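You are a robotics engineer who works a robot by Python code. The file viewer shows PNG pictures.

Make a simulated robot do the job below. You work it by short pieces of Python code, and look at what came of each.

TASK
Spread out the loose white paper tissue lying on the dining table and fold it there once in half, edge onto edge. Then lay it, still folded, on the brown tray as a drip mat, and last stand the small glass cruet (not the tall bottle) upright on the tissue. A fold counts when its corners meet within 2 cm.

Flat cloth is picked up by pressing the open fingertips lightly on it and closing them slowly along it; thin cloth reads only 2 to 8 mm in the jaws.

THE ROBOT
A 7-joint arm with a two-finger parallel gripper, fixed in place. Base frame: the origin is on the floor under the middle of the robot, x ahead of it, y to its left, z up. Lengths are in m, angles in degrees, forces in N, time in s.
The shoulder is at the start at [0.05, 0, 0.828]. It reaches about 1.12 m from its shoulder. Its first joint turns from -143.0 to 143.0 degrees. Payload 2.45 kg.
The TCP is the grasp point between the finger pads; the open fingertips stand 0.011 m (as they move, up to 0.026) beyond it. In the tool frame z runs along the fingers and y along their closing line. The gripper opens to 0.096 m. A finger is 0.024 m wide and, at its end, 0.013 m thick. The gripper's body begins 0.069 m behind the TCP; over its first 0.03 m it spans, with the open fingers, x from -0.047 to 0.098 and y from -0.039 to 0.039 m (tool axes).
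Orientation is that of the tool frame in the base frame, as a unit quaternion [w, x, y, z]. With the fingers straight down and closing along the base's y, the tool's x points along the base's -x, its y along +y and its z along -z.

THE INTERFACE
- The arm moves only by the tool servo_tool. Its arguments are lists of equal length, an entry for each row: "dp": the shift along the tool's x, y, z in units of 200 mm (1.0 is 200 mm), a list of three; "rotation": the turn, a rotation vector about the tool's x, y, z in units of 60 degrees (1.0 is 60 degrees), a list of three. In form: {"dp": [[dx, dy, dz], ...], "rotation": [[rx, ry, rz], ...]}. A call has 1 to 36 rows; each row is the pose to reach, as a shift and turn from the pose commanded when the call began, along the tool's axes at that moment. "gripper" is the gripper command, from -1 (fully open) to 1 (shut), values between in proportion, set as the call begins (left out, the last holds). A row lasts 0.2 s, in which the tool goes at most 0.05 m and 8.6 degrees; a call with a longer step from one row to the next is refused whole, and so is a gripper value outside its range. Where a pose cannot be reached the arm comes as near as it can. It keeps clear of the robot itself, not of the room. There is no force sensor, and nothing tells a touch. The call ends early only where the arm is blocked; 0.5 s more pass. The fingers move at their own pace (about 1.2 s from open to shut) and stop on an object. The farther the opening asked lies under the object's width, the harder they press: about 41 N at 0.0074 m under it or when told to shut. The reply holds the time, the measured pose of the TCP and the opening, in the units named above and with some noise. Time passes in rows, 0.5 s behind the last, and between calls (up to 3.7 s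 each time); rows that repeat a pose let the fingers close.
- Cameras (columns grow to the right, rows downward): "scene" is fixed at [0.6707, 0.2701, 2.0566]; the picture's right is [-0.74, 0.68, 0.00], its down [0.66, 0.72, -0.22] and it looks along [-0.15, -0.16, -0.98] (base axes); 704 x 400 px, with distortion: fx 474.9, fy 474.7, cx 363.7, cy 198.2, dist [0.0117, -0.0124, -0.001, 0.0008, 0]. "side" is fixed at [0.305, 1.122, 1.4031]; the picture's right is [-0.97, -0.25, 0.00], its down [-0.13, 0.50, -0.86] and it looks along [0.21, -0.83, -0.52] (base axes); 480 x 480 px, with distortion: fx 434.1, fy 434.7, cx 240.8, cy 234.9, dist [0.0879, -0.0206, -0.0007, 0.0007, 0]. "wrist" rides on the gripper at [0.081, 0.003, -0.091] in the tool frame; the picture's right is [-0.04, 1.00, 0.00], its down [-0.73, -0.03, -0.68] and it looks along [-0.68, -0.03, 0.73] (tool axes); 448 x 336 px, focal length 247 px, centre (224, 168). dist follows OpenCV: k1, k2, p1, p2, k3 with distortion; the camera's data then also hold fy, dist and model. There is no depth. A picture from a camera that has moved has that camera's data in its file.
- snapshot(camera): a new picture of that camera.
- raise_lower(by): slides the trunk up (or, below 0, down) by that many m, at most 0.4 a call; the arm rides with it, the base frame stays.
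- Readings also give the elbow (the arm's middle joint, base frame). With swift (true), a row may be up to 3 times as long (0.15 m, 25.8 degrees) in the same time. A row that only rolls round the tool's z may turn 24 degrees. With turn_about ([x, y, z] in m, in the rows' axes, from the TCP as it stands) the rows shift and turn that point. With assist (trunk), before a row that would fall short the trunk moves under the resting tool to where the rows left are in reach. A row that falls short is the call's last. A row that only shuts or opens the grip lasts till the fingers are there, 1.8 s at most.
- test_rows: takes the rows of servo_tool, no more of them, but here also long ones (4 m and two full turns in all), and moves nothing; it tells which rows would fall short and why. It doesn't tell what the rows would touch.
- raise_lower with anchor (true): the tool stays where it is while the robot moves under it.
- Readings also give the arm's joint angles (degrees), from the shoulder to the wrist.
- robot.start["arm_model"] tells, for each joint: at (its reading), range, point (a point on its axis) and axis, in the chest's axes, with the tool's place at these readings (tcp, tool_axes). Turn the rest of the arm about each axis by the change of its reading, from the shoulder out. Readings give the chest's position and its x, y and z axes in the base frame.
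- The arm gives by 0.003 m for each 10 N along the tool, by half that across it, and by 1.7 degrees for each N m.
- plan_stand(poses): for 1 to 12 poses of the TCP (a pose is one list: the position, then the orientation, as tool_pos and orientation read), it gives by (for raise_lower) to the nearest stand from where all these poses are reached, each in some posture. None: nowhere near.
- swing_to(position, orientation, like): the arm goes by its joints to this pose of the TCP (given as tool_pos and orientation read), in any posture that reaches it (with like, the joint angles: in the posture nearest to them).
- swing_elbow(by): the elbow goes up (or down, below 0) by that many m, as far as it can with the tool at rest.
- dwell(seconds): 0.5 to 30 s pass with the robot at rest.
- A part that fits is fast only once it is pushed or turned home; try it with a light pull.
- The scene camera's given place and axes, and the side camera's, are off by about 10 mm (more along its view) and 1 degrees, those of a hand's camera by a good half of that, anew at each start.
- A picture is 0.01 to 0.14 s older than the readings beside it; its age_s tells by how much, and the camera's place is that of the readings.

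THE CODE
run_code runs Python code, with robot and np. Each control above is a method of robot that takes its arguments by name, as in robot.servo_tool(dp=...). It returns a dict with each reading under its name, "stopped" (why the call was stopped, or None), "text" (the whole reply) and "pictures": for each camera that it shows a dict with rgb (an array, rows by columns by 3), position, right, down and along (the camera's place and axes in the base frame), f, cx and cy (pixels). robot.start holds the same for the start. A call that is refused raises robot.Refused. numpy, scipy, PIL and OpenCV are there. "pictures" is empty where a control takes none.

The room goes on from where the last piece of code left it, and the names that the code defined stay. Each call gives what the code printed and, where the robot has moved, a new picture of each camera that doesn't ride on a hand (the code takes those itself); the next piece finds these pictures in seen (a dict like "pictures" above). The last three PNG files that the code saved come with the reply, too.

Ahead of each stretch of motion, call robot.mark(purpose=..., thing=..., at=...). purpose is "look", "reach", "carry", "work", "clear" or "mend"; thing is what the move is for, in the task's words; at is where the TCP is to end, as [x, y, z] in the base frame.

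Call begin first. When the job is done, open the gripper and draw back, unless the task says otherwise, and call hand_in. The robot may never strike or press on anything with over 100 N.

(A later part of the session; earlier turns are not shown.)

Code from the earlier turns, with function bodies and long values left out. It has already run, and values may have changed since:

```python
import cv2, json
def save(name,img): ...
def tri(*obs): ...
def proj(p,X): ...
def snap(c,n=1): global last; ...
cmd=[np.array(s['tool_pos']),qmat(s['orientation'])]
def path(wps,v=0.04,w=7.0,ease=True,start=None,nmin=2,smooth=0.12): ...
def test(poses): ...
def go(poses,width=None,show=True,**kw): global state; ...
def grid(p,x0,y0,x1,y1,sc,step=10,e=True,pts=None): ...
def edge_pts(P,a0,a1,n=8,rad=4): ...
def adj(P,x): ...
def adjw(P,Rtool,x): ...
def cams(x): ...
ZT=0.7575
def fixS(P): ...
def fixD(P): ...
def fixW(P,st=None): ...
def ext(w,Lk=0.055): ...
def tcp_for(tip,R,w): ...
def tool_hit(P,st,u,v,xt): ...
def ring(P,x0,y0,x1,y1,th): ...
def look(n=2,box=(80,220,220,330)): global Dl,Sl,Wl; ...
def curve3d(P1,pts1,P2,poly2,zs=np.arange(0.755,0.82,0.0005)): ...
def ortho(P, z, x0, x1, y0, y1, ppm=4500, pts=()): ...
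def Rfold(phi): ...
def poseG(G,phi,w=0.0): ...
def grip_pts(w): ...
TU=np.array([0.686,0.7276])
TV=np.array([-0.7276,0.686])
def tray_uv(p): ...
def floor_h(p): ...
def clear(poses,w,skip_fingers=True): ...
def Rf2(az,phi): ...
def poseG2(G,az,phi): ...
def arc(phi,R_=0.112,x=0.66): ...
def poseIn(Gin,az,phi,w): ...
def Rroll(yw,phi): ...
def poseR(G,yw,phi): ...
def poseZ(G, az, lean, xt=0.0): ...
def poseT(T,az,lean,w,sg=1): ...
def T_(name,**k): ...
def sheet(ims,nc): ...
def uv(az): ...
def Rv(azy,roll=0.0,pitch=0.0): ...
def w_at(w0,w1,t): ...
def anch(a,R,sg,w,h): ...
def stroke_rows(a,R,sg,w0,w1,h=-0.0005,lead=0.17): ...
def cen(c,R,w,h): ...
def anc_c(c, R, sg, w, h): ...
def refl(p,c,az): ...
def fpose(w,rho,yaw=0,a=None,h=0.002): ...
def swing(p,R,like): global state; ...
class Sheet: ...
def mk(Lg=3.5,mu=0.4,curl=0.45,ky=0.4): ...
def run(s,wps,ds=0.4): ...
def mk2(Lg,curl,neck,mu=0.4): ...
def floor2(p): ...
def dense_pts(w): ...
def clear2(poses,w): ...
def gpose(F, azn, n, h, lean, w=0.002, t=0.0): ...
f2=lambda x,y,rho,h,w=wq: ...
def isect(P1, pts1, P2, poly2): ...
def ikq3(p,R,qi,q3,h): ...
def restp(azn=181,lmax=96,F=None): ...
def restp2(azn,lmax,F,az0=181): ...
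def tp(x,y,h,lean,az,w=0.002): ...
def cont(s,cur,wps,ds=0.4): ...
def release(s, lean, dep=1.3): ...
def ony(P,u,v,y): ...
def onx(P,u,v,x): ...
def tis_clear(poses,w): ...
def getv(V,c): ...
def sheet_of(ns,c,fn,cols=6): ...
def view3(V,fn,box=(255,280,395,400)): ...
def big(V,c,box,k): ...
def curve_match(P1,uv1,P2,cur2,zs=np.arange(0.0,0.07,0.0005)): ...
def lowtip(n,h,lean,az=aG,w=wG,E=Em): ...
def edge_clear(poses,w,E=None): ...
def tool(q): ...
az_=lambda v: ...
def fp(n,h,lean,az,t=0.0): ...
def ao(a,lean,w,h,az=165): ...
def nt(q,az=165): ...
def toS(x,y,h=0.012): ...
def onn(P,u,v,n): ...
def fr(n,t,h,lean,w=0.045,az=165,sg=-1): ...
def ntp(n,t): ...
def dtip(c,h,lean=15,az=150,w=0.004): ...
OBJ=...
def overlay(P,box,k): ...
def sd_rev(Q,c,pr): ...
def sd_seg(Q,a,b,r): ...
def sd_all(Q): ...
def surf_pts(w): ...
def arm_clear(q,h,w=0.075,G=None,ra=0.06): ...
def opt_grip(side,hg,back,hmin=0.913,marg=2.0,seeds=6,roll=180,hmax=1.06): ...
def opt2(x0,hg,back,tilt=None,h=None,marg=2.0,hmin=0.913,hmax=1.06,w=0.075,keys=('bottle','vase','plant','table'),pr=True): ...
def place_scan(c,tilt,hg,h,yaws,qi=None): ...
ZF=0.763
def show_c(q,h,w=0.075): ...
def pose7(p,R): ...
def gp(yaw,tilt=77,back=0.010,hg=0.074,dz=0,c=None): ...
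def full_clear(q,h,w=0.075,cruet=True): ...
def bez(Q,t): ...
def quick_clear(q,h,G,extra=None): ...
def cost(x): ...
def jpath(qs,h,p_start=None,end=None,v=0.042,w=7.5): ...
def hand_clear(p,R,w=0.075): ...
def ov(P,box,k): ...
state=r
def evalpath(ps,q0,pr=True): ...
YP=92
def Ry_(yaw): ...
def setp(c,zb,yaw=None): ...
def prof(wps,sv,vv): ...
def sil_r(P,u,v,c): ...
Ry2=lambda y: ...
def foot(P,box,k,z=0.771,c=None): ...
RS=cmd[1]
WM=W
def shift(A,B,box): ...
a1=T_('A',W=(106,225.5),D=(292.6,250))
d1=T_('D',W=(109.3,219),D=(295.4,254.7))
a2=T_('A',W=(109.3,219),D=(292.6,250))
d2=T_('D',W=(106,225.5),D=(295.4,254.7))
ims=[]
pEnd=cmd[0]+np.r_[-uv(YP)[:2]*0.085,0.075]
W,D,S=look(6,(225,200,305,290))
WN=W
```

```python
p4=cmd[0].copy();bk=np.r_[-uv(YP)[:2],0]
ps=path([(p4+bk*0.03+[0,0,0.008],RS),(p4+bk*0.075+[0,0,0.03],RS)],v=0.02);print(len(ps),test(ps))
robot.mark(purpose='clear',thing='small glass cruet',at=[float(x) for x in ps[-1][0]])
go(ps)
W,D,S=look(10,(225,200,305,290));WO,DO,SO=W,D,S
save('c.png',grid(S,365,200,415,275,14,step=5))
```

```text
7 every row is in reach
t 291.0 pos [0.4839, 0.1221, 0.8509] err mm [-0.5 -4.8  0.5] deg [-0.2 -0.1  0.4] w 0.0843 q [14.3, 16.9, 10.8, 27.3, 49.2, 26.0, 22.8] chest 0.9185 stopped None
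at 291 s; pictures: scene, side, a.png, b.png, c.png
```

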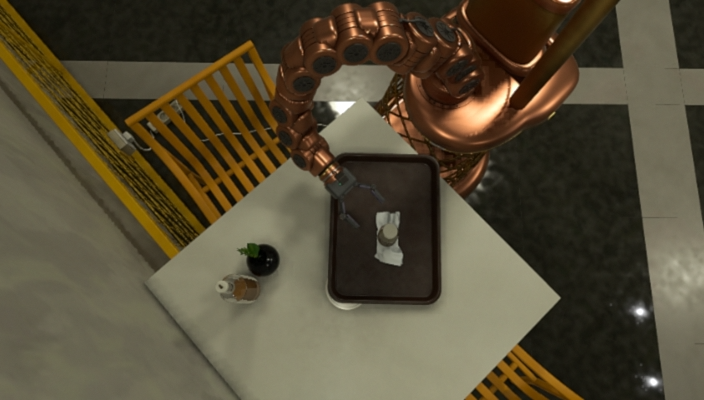

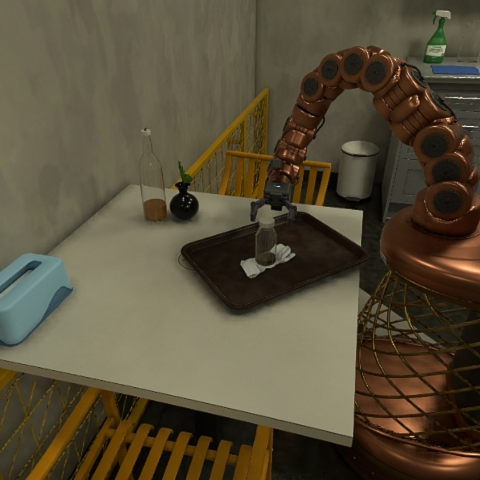

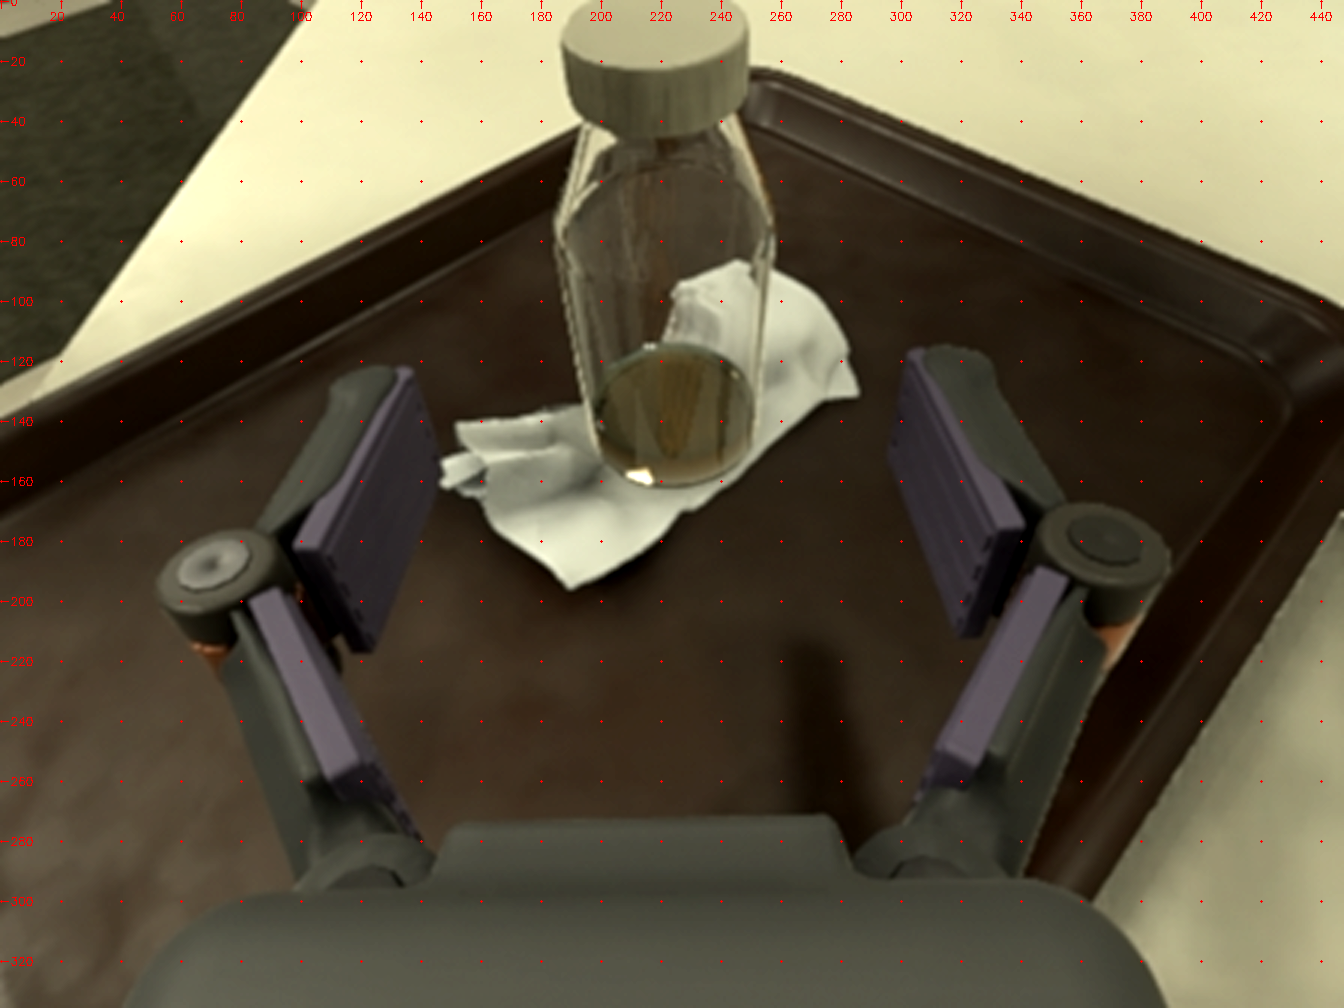

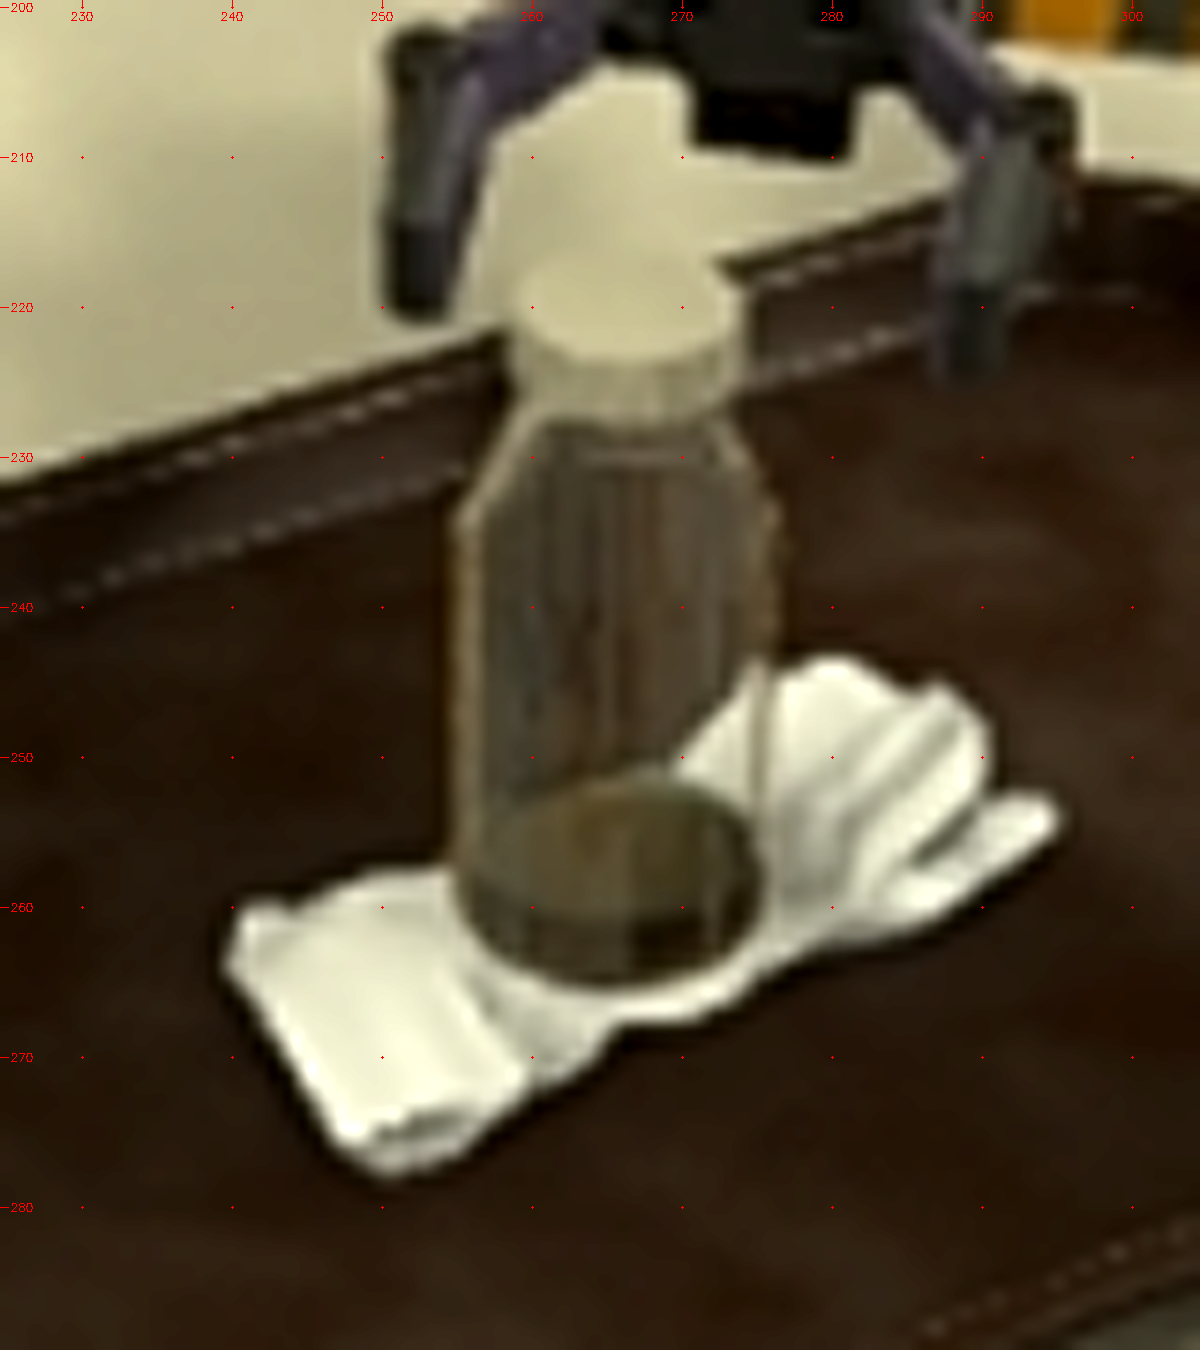

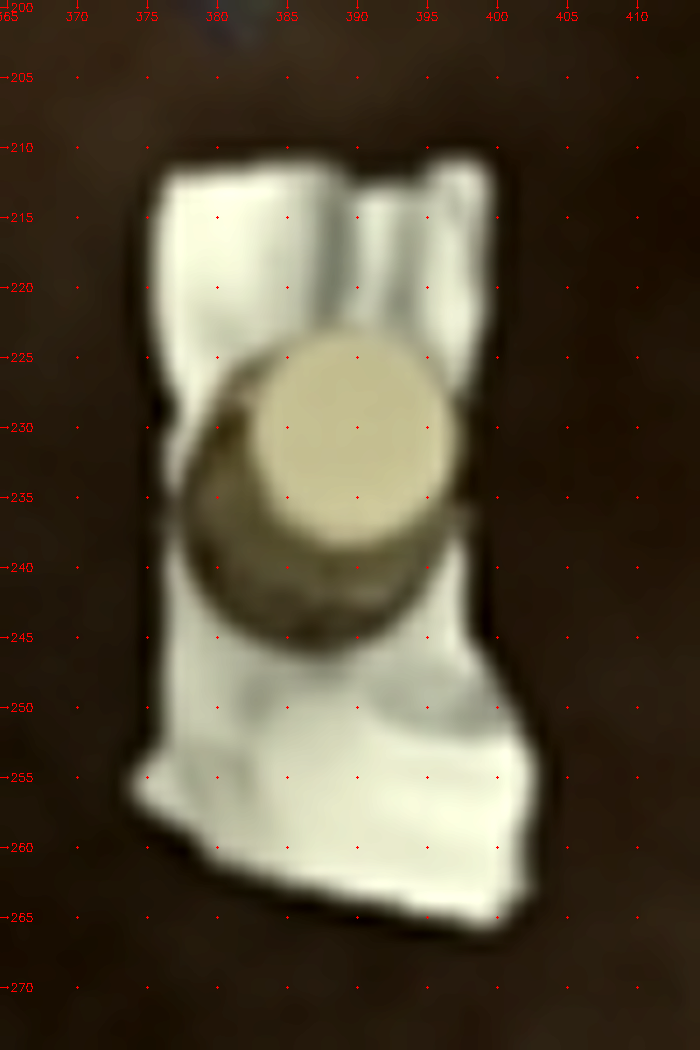

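```python
save('a.png',np.hstack([grid(WO,138,125,208,200,10,step=5),grid(WN,105,190,175,265,10,step=5)]))
save('b.png',np.hstack([grid(DO,272,238,300,268,24,step=5),grid(DO,236,255,264,285,24,step=5)]))
```

```text
at 291 s; pictures: a.png, b.png
```

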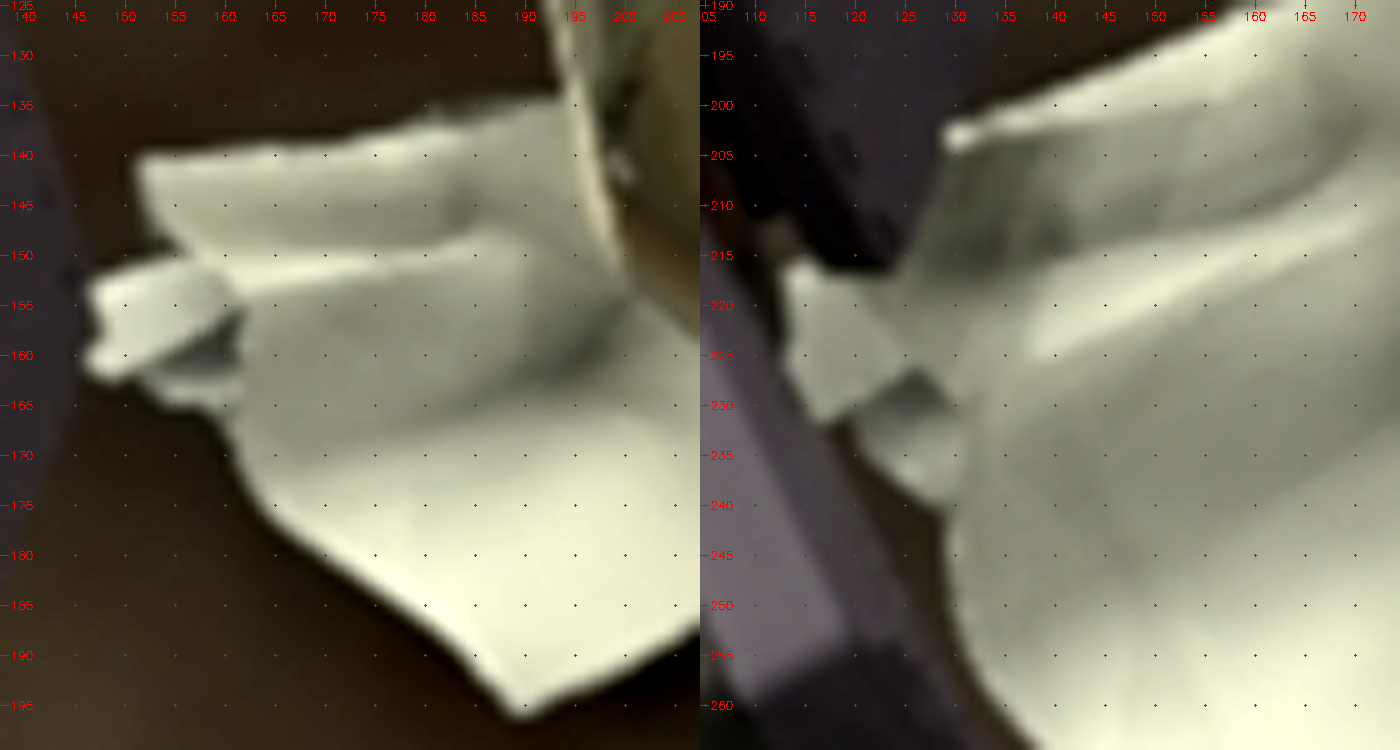

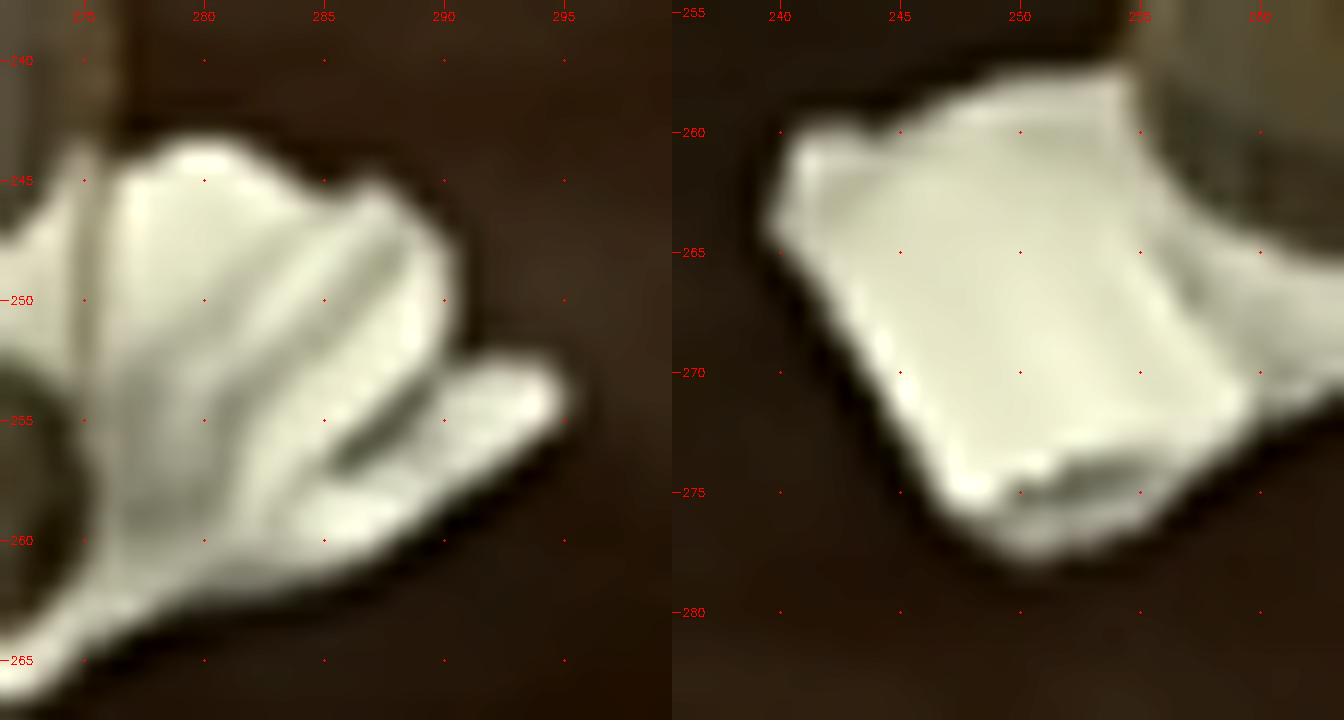

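```python
def TT(nm,*o):
    x,r=tri(*o);print(nm,x.round(4),'h over floor %.0f'%((x[2]-ZF)*1000),np.round(np.array(r)*1000,1),'side px',proj(DO,x)[0].round(1),'scene px',proj(SO,x)[0].round(1));return x
A_=TT('A',(WO,151.5,140),(WN,129.3,202.5))
D1_=TT('D outer',(WO,146.4,153),(WN,113,216))
D2_=TT('D tip',(WO,147,162),(WN,116.5,232))
F_=TT('fold end',(WO,189.7,196.3),(SO,376.3,211.5))
print(np.linalg.norm(A_-D1_),np.linalg.norm(A_-D2_))
A3=TT('A',(WO,151.5,140),(WN,129.3,202.5),(DO,290.3,247.5));A4=TT('A',(WO,151.5,140),(WN,129.3,202.5),(DO,290,251.5))
D3=TT('D outer',(WO,146.4,153),(WN,113,216),(DO,295,254.2));D4=TT('D tip',(WO,147,162),(WN,116.5,232),(DO,292,252.5))
B_=TT('B',(SO,399.5,265.7),(DO,247.3,275.7));C_=TT('C',(SO,402.5,263),(DO,250.3,277.8));print(np.linalg.norm(B_-C_))
```

```text
A [0.4178 0.1921 0.7806] h over floor 18 [3.1 3.1] side px [291.1 254.9] scene px [399.9 216.6]
D outer [0.4085 0.1861 0.7712] h over floor 8 [0.1 0.1] side px [294.8 257.2] scene px [400.5 213.4]
D tip [0.4119 0.1763 0.7699] h over floor 7 [1.1 1.1] side px [294.1 255.4] scene px [397.2 211.8]
fold end [0.4557 0.1372 0.7794] h over floor 16 [0.2 0.2] side px [280.3 242.3] scene px [376.4 211.4]
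0.014562512849575306 0.020079906348273613
A [0.4237 0.1823 0.7949] h over floor 32 [3.  4.7 1.8] side px [289.7 247.9] scene px [396.4 214.5]
A [0.4212 0.1876 0.7873] h over floor 24 [3.5 3.1 0.4] side px [290.2 251.6] scene px [398.1 215.8]
D outer [0.4105 0.1825 0.777 ] h over floor 14 [0.9 1.5 1.8] side px [294.4 254.5] scene px [399.3 212.6]
D tip [0.4161 0.1729 0.7763] h over floor 13 [2.6 0.7 2. ] side px [292.8 252.4] scene px [395.5 211.5]
B [0.5097 0.2886 0.7661] h over floor 3 [0.6 0.6] side px [247.1 275.7] scene px [399.6 265.5]
C [0.5    0.2895 0.7625] h over floor -0 [1.3 1.3] side px [250.9 277.7] scene px [402.3 263.4]
0.010419062703307252
at 291 s; pictures: none, as the robot has not moved
```

```python
for s in [(287.3,245),(289,246.3),(290.4,248),(290.3,250),(290,252)]:
    TT('A %s'%(s,),(WO,151.5,140),(DO,)+s)
for s in [(295.2,254.2),(294.3,252.6),(292,252.4),(290.5,253)]:
    TT('Do %s'%(s,),(WO,146.4,153),(DO,)+s);TT('Dt %s'%(s,),(WO,147,162),(DO,)+s)
TT('ridge',(WO,161.5,154.5),(DO,287.3,245))
save('a.png',grid(SO,382,205,406,229,40,step=2))
```

```text
A (287.3, 245) [0.4273 0.1765 0.8003] h over floor 37 [3.8 3.8] side px [288.8 244.7] scene px [394.1 213.4]
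A (289, 246.3) [0.4243 0.1786 0.7977] h over floor 35 [1.9 1.9] side px [289.8 246.2] scene px [395.4 213.4]
A (290.4, 248) [0.4214 0.1814 0.7945] h over floor 31 [0.6 0.6] side px [290.7 248. ] scene px [396.7 213.7]
A (290.3, 250) [0.4203 0.1847 0.7907] h over floor 28 [1.2 1.2] side px [290.8 249.9] scene px [397.8 214.6]
A (290, 252) [0.4195 0.188  0.787 ] h over floor 24 [2. 2.] side px [290.8 251.9] scene px [398.7 215.5]
Do (295.2, 254.2) [0.4098 0.1814 0.7769] h over floor 14 [1.3 1.3] side px [294.7 254.3] scene px [399.2 212.1]
Dt (295.2, 254.2) [0.4105 0.1747 0.7725] h over floor 10 [1.3 1.3] side px [294.7 254.3] scene px [397.2 210.9]
Do (294.3, 252.6) [0.412  0.179  0.7801] h over floor 17 [0.6 0.6] side px [294.1 252.6] scene px [398.1 211.8]
Dt (294.3, 252.6) [0.4127 0.1724 0.7758] h over floor 13 [0.6 0.6] side px [294.1 252.6] scene px [396.2 210.6]
Do (292, 252.4) [0.4153 0.1787 0.7807] h over floor 18 [2.2 2.2] side px [292.9 252.2] scene px [397.3 212.5]
Dt (292, 252.4) [0.416  0.1722 0.7764] h over floor 13 [2.2 2.2] side px [292.9 252.2] scene px [395.3 211.2]
Do (290.5, 253) [0.4169 0.1797 0.7797] h over floor 17 [4.2 4.2] side px [292.1 252.7] scene px [397.  213.2]
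Dt (290.5, 253) [0.4177 0.1731 0.7754] h over floor 12 [4.3 4.3] side px [292.2 252.7] scene px [395.1 212. ]
ridge [0.4319 0.1672 0.7932] h over floor 30 [0.4 0.4] side px [287.5 245. ] scene px [390.4 212.6]
at 291 s; pictures: a.png
```

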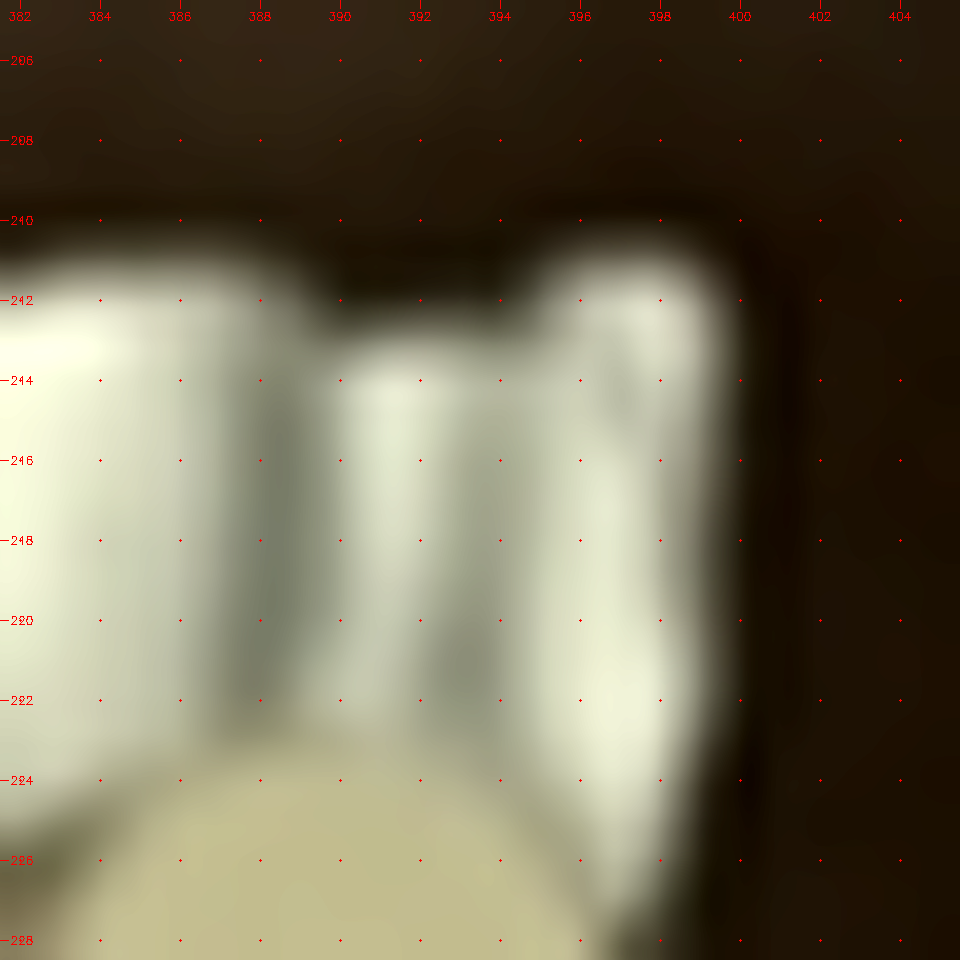

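```python
cap=TT('cap',(SO,389.9,230.7),(DO,266.3,219.9))
capM=TT('cap before release',(S_M if 'S_M' in globals() else SO,390.1,230.4),(DO,266.4,219.0))
OBJ['cruet']=(np.array([0.4815,0.2065]),[(0.0055,0.027),(0.0865,0.027),(0.1105,0.017),(0.1125,0.0183),(0.127,0.0183)])
save('a.png',np.hstack([overlay(WO,(160,0,290,180),5),overlay(WN,(150,0,300,240),4)[:900,:600]]))
```

```text
cap [0.4817 0.2087 0.8831] h over floor 120 [0.1 0.1] side px [266.4 219.9] scene px [389.9 230.7]
cap before release [0.4814 0.2087 0.8856] h over floor 123 [0.3 0.3] side px [266.5 219. ] scene px [390.  230.5]
at 291 s; pictures: a.png
```

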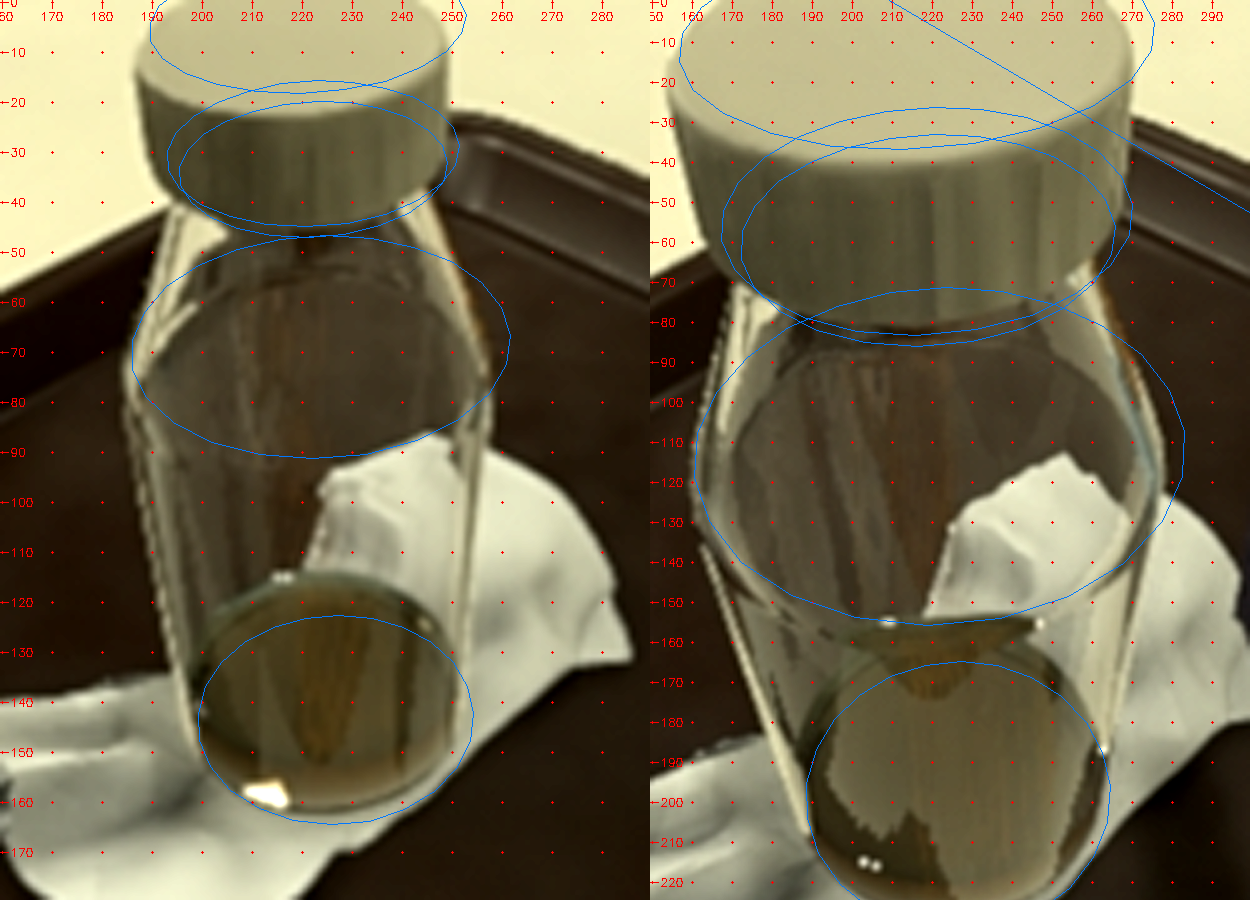

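```python
p5=p4+[0.0003,0.0005,-0.0015]
robot.mark(purpose='mend',thing='small glass cruet',at=[float(x) for x in p5])
ps=path([(p5+bk*0.03+[0,0,0.008],RS),(p5,RS)],v=0.02);print(len(ps),test(ps))
go(ps)
W,D,S=look(4,(225,200,305,290));WP=W
print('cap',shift(WN,WP,(145,0,272,60)))
```

```text
7 every row is in reach
t 292.8 pos [0.4822, 0.1988, 0.8207] err mm [ 0.2 -3.6  1.8] deg [-0.1  0.1  0.6] w 0.0843 q [4.1, 18.0, 13.5, 28.3, 55.0, 23.3, 17.1] chest 0.9188 stopped None
cap [-2.99 -4.77]
at 293 s; pictures: scene, side, a.png, b.png
```

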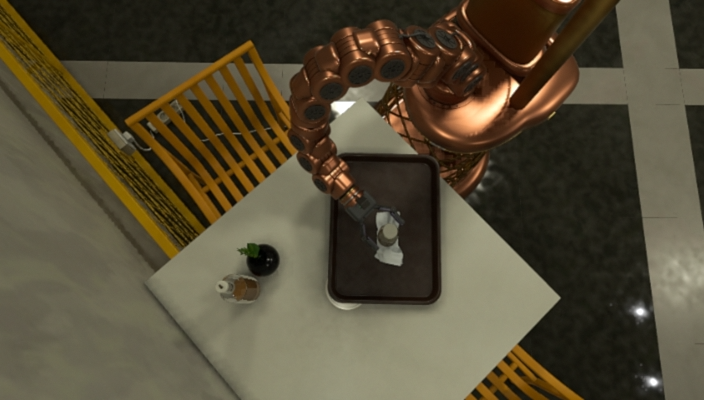

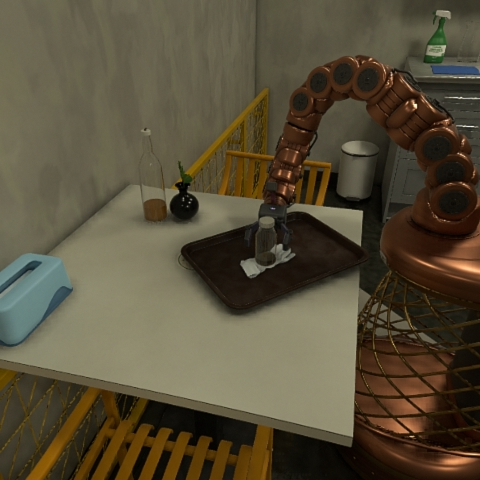

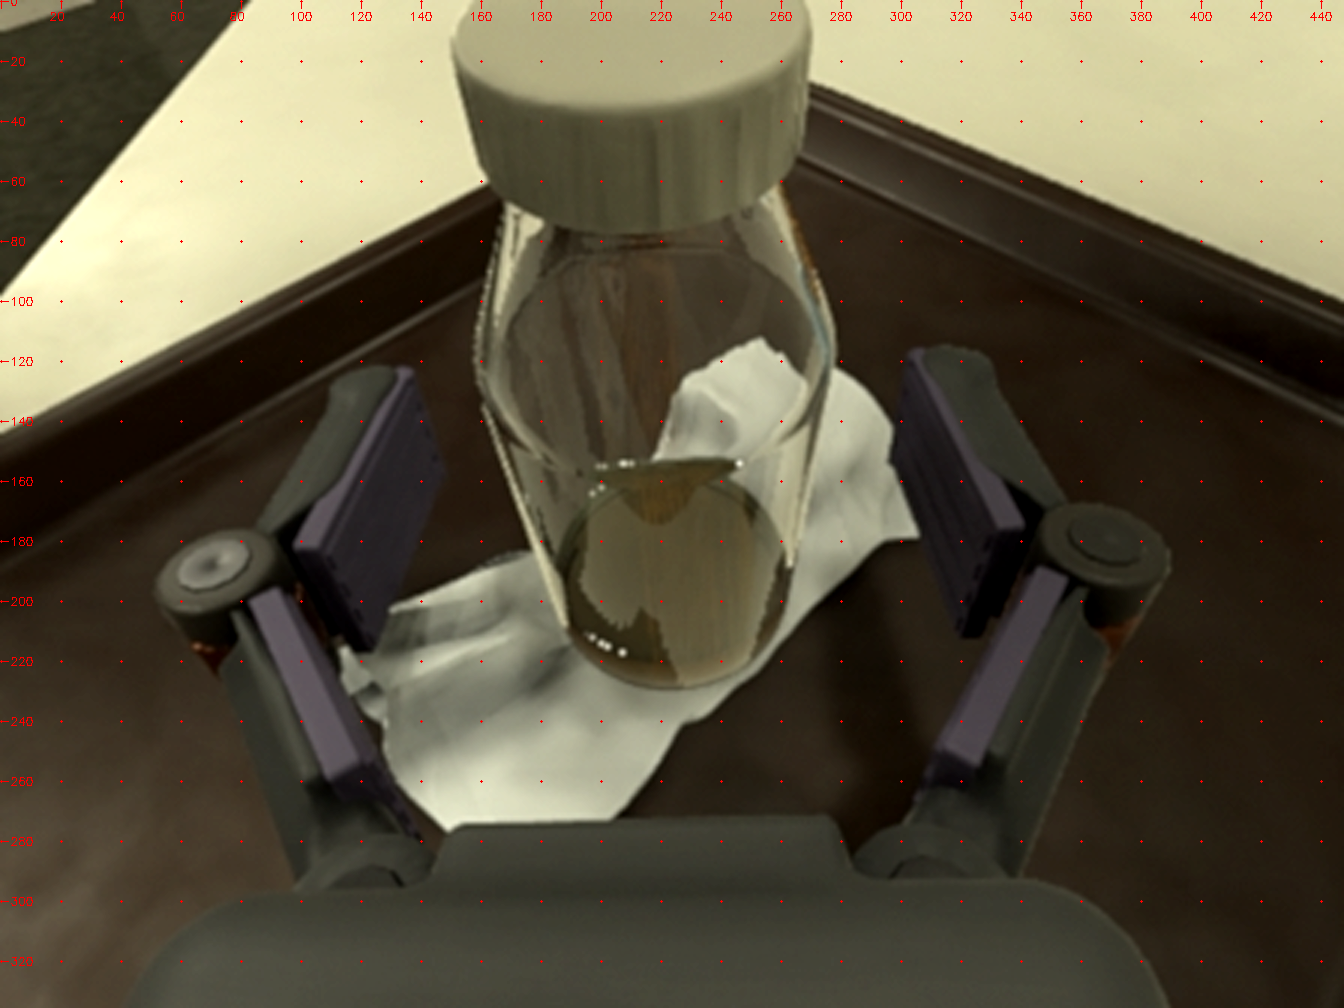

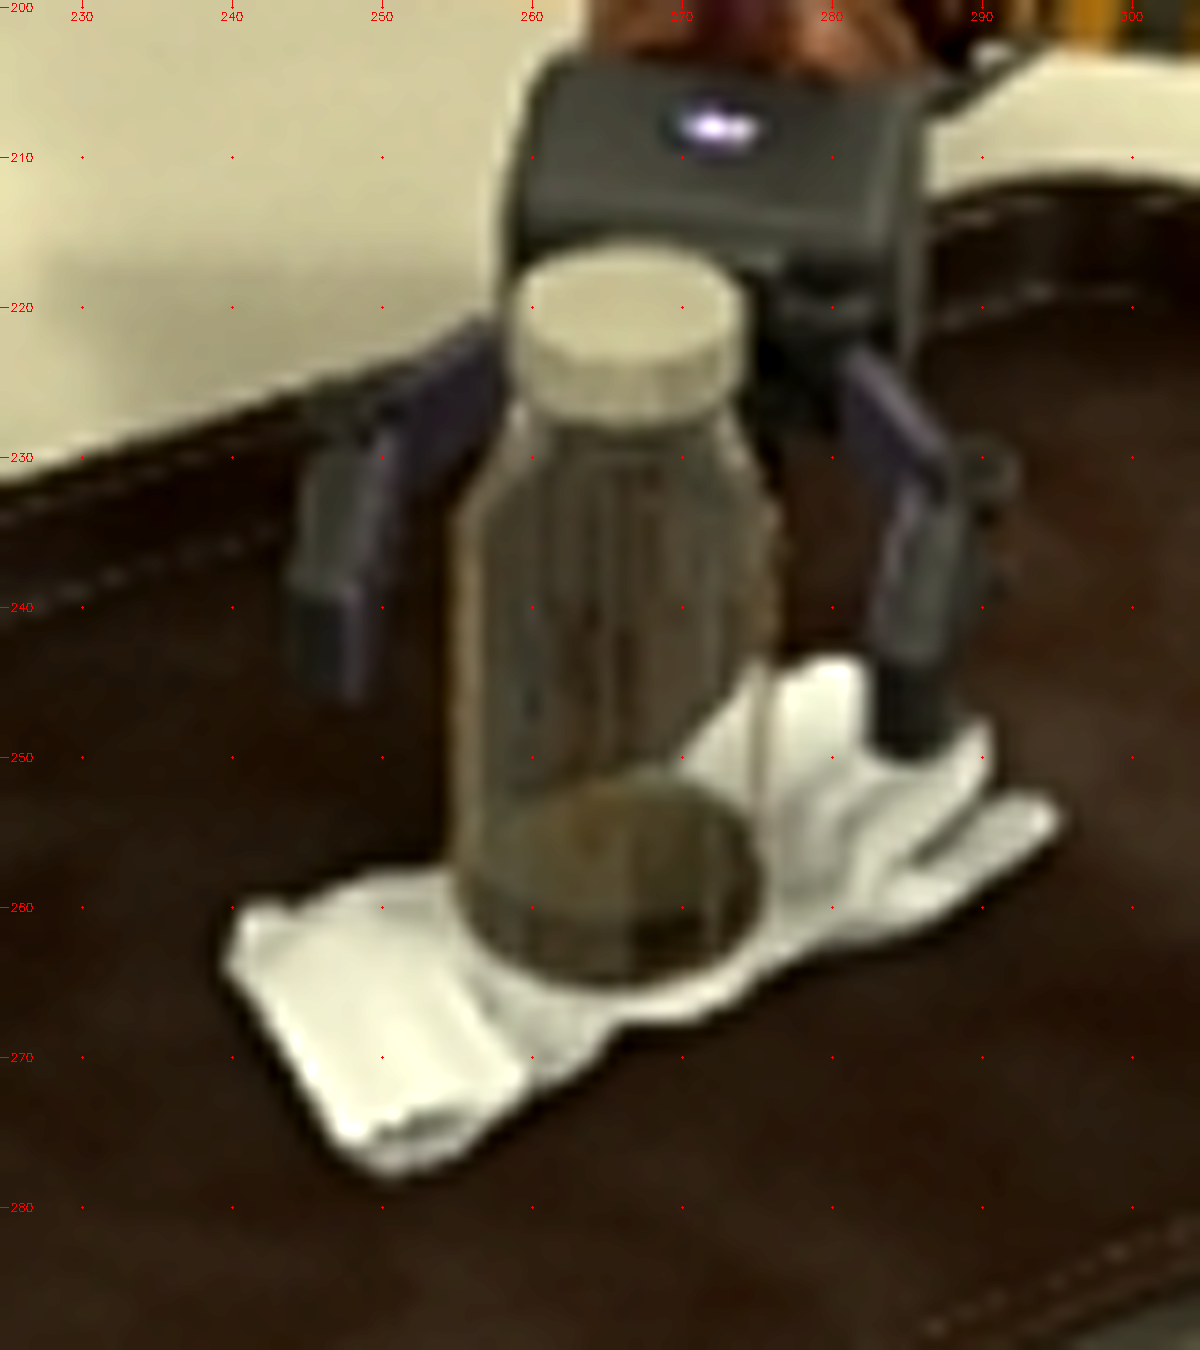

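```python
go([(cmd[0].copy(),RS)]*3,gripper=1.0);st_grip=state
WQ=fixW(snap('wrist',3));DQ=fixD(snap('side',6));SQ=fixS(snap('scene',6))
sh=np.r_[-0.022*TU+0.002*TV,0];print(sh)
p6=cmd[0].copy()
robot.mark(purpose='mend',thing='small glass cruet',at=[float(x) for x in p6+sh])
if 0.05<state['width']<0.056:
    ps=prof([(p6+[0,0,0.018],RS),(p6+sh*0.35+[0,0,0.03],RS),(p6+sh+[0,0,0.032],RS)],[0,0.008,-0.008,0],[0.004,0.009,0.009,0.005]);print(len(ps),test(ps))
    go(ps)
    W,D,S=look(8,(225,200,305,290));WR,DR,SR=W,D,S
    print('cap',shift(WQ,WR,(160,0,260,60)))
    save('c.png',grid(S,365,200,415,275,14,step=5))
```

```text
t 294.4 pos [0.4824, 0.1987, 0.8209] err mm [ 0.4 -3.7  2. ] deg [ 0.1 -0.2  0.4] w 0.0535 q [4.1, 18.0, 13.6, 28.3, 54.9, 23.3, 16.8] chest 0.9187 stopped None
[-0.0165 -0.0146  0.    ]
6 every row is in reach
t 296.0 pos [0.4642, 0.1839, 0.8534] err mm [-1.3 -3.8  2.5] deg [ 0.1 -0.2  0.4] w 0.0535 q [8.1, 16.1, 12.9, 29.7, 53.0, 23.3, 18.3] chest 0.9187 stopped None
cap [-0.04 -0.01]
at 296 s; pictures: scene, side, a.png, b.png, c.png
```

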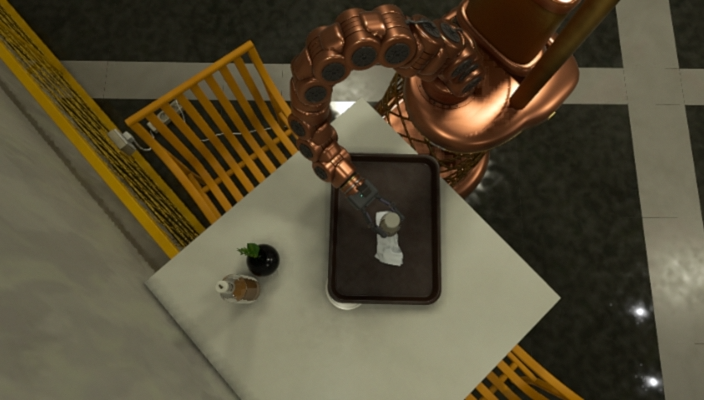

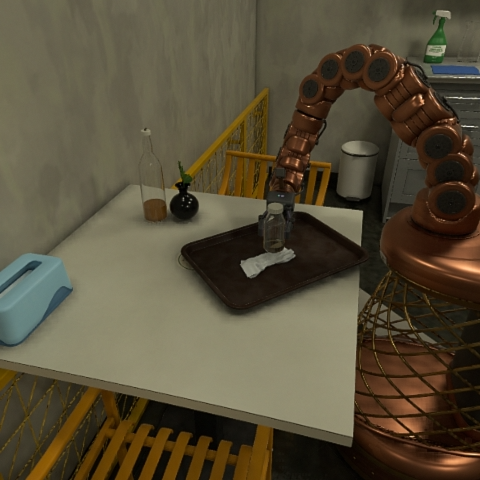

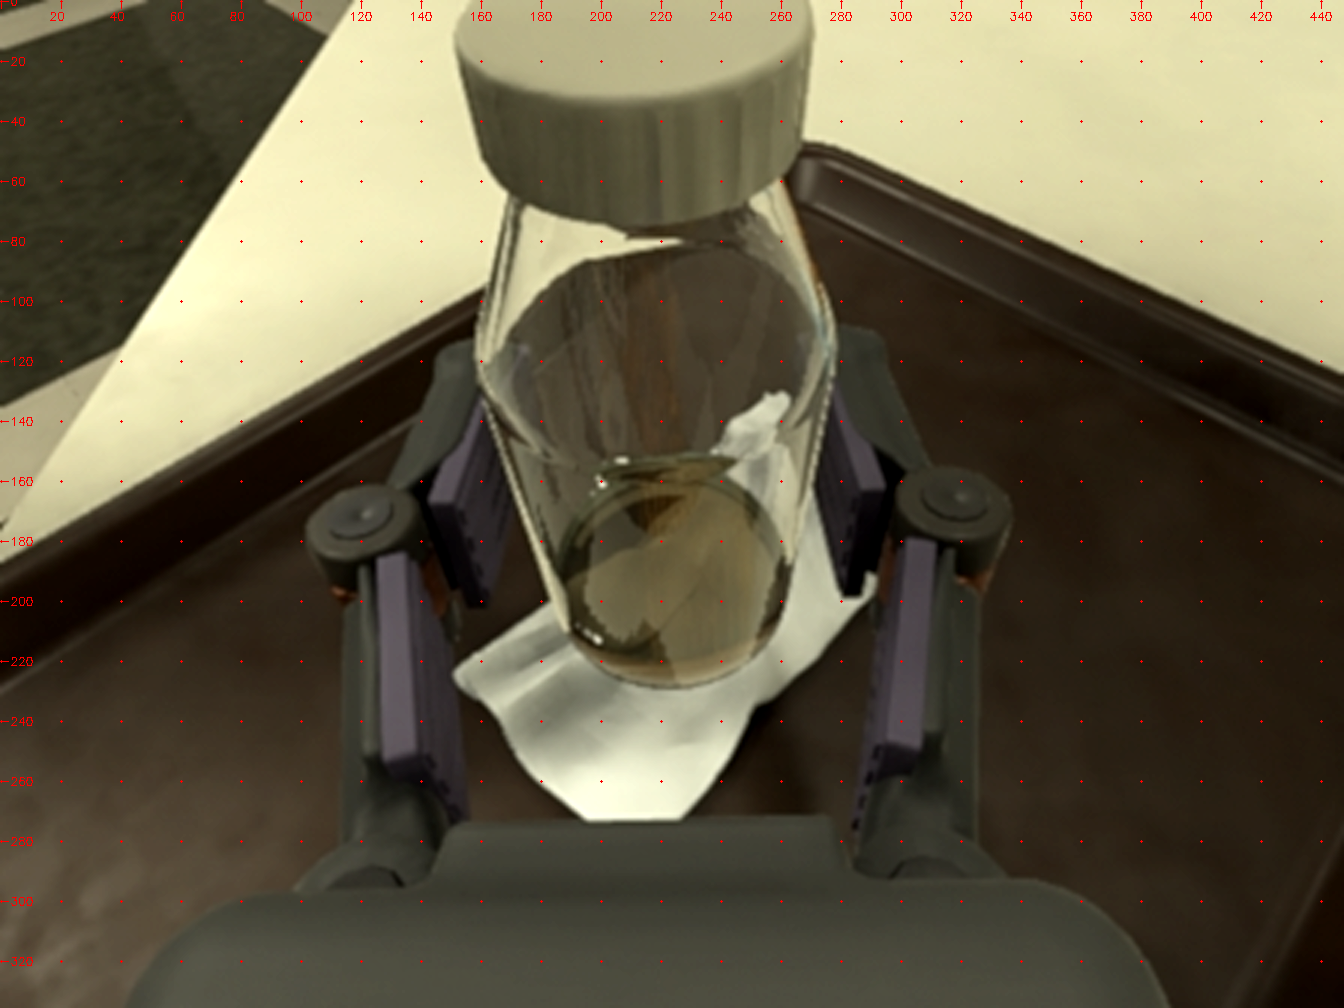

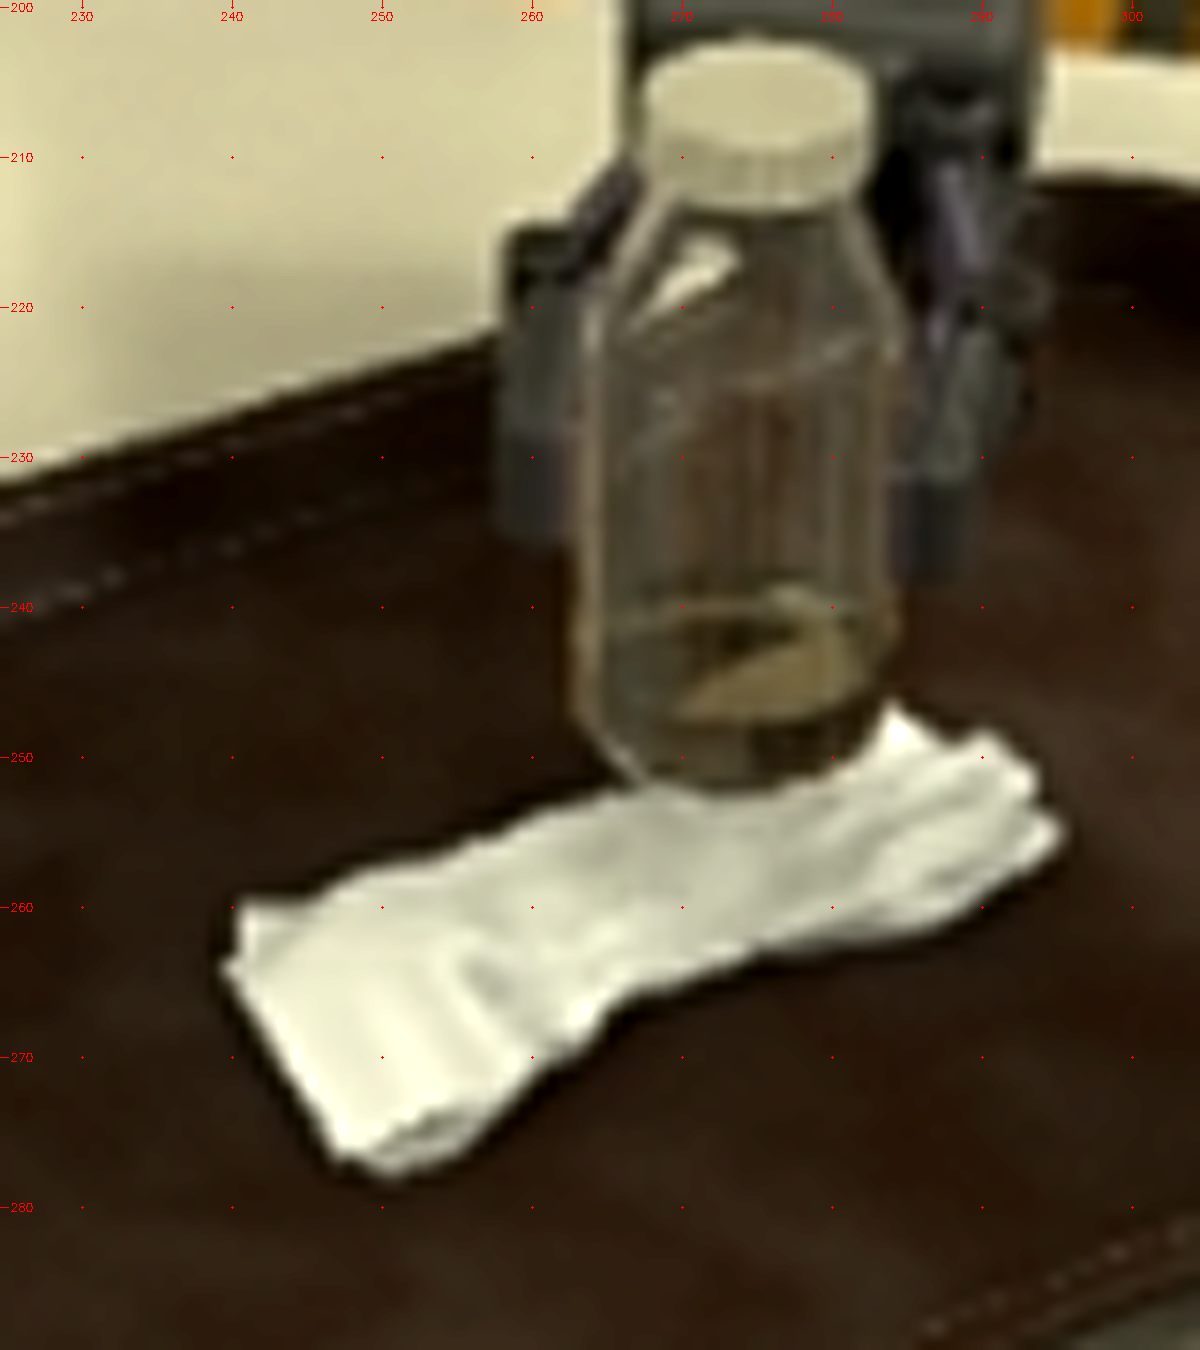

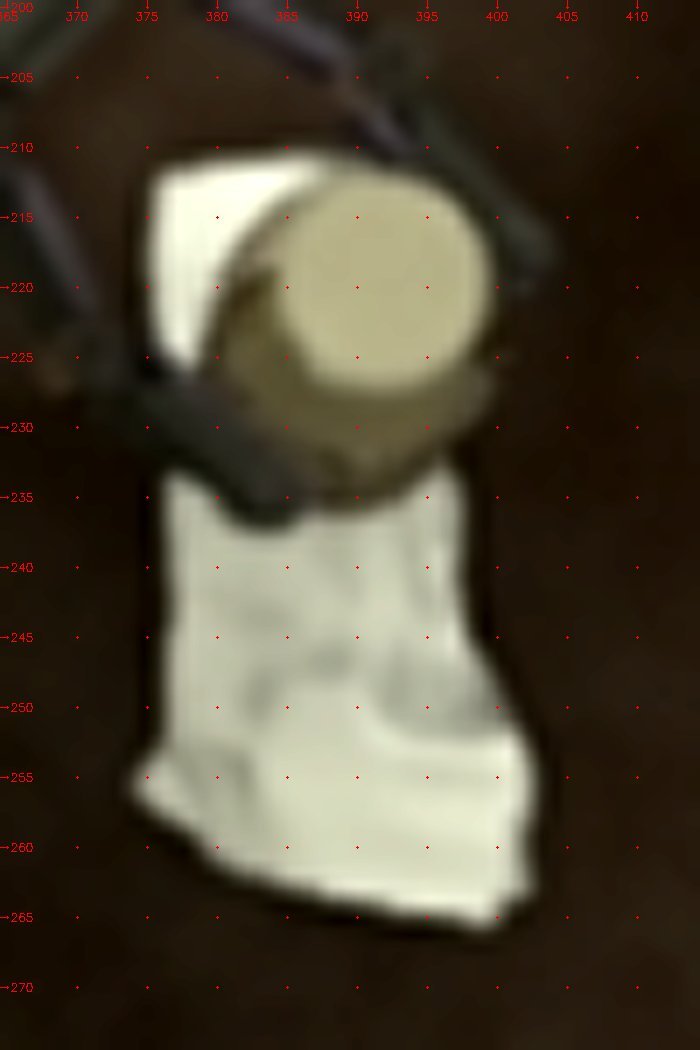

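```python
ps=prof([(p6+sh+[0,0,0.0012],RS)],[0,0.006,-0.01,0],[0.005,0.008,0.005,0.002]);print(len(ps),test(ps))
go(ps)
W,D,S=look(8,(225,200,305,290));WS,DS,SS=W,D,S
print('cap',shift(WQ,WS,(160,0,260,60)))
save('c.png',grid(S,365,200,415,275,14,step=5))
```

```text
7 every row is in reach
t 297.8 pos [0.4652, 0.1826, 0.8196] err mm [-0.3 -5.1 -0.5] deg [ 0.1 -0.2  0.4] w 0.0535 q [7.0, 17.7, 13.9, 29.1, 52.4, 23.0, 15.4] chest 0.9187 stopped None
cap [-0.   -0.04]
at 298 s; pictures: scene, side, a.png, b.png, c.png
```

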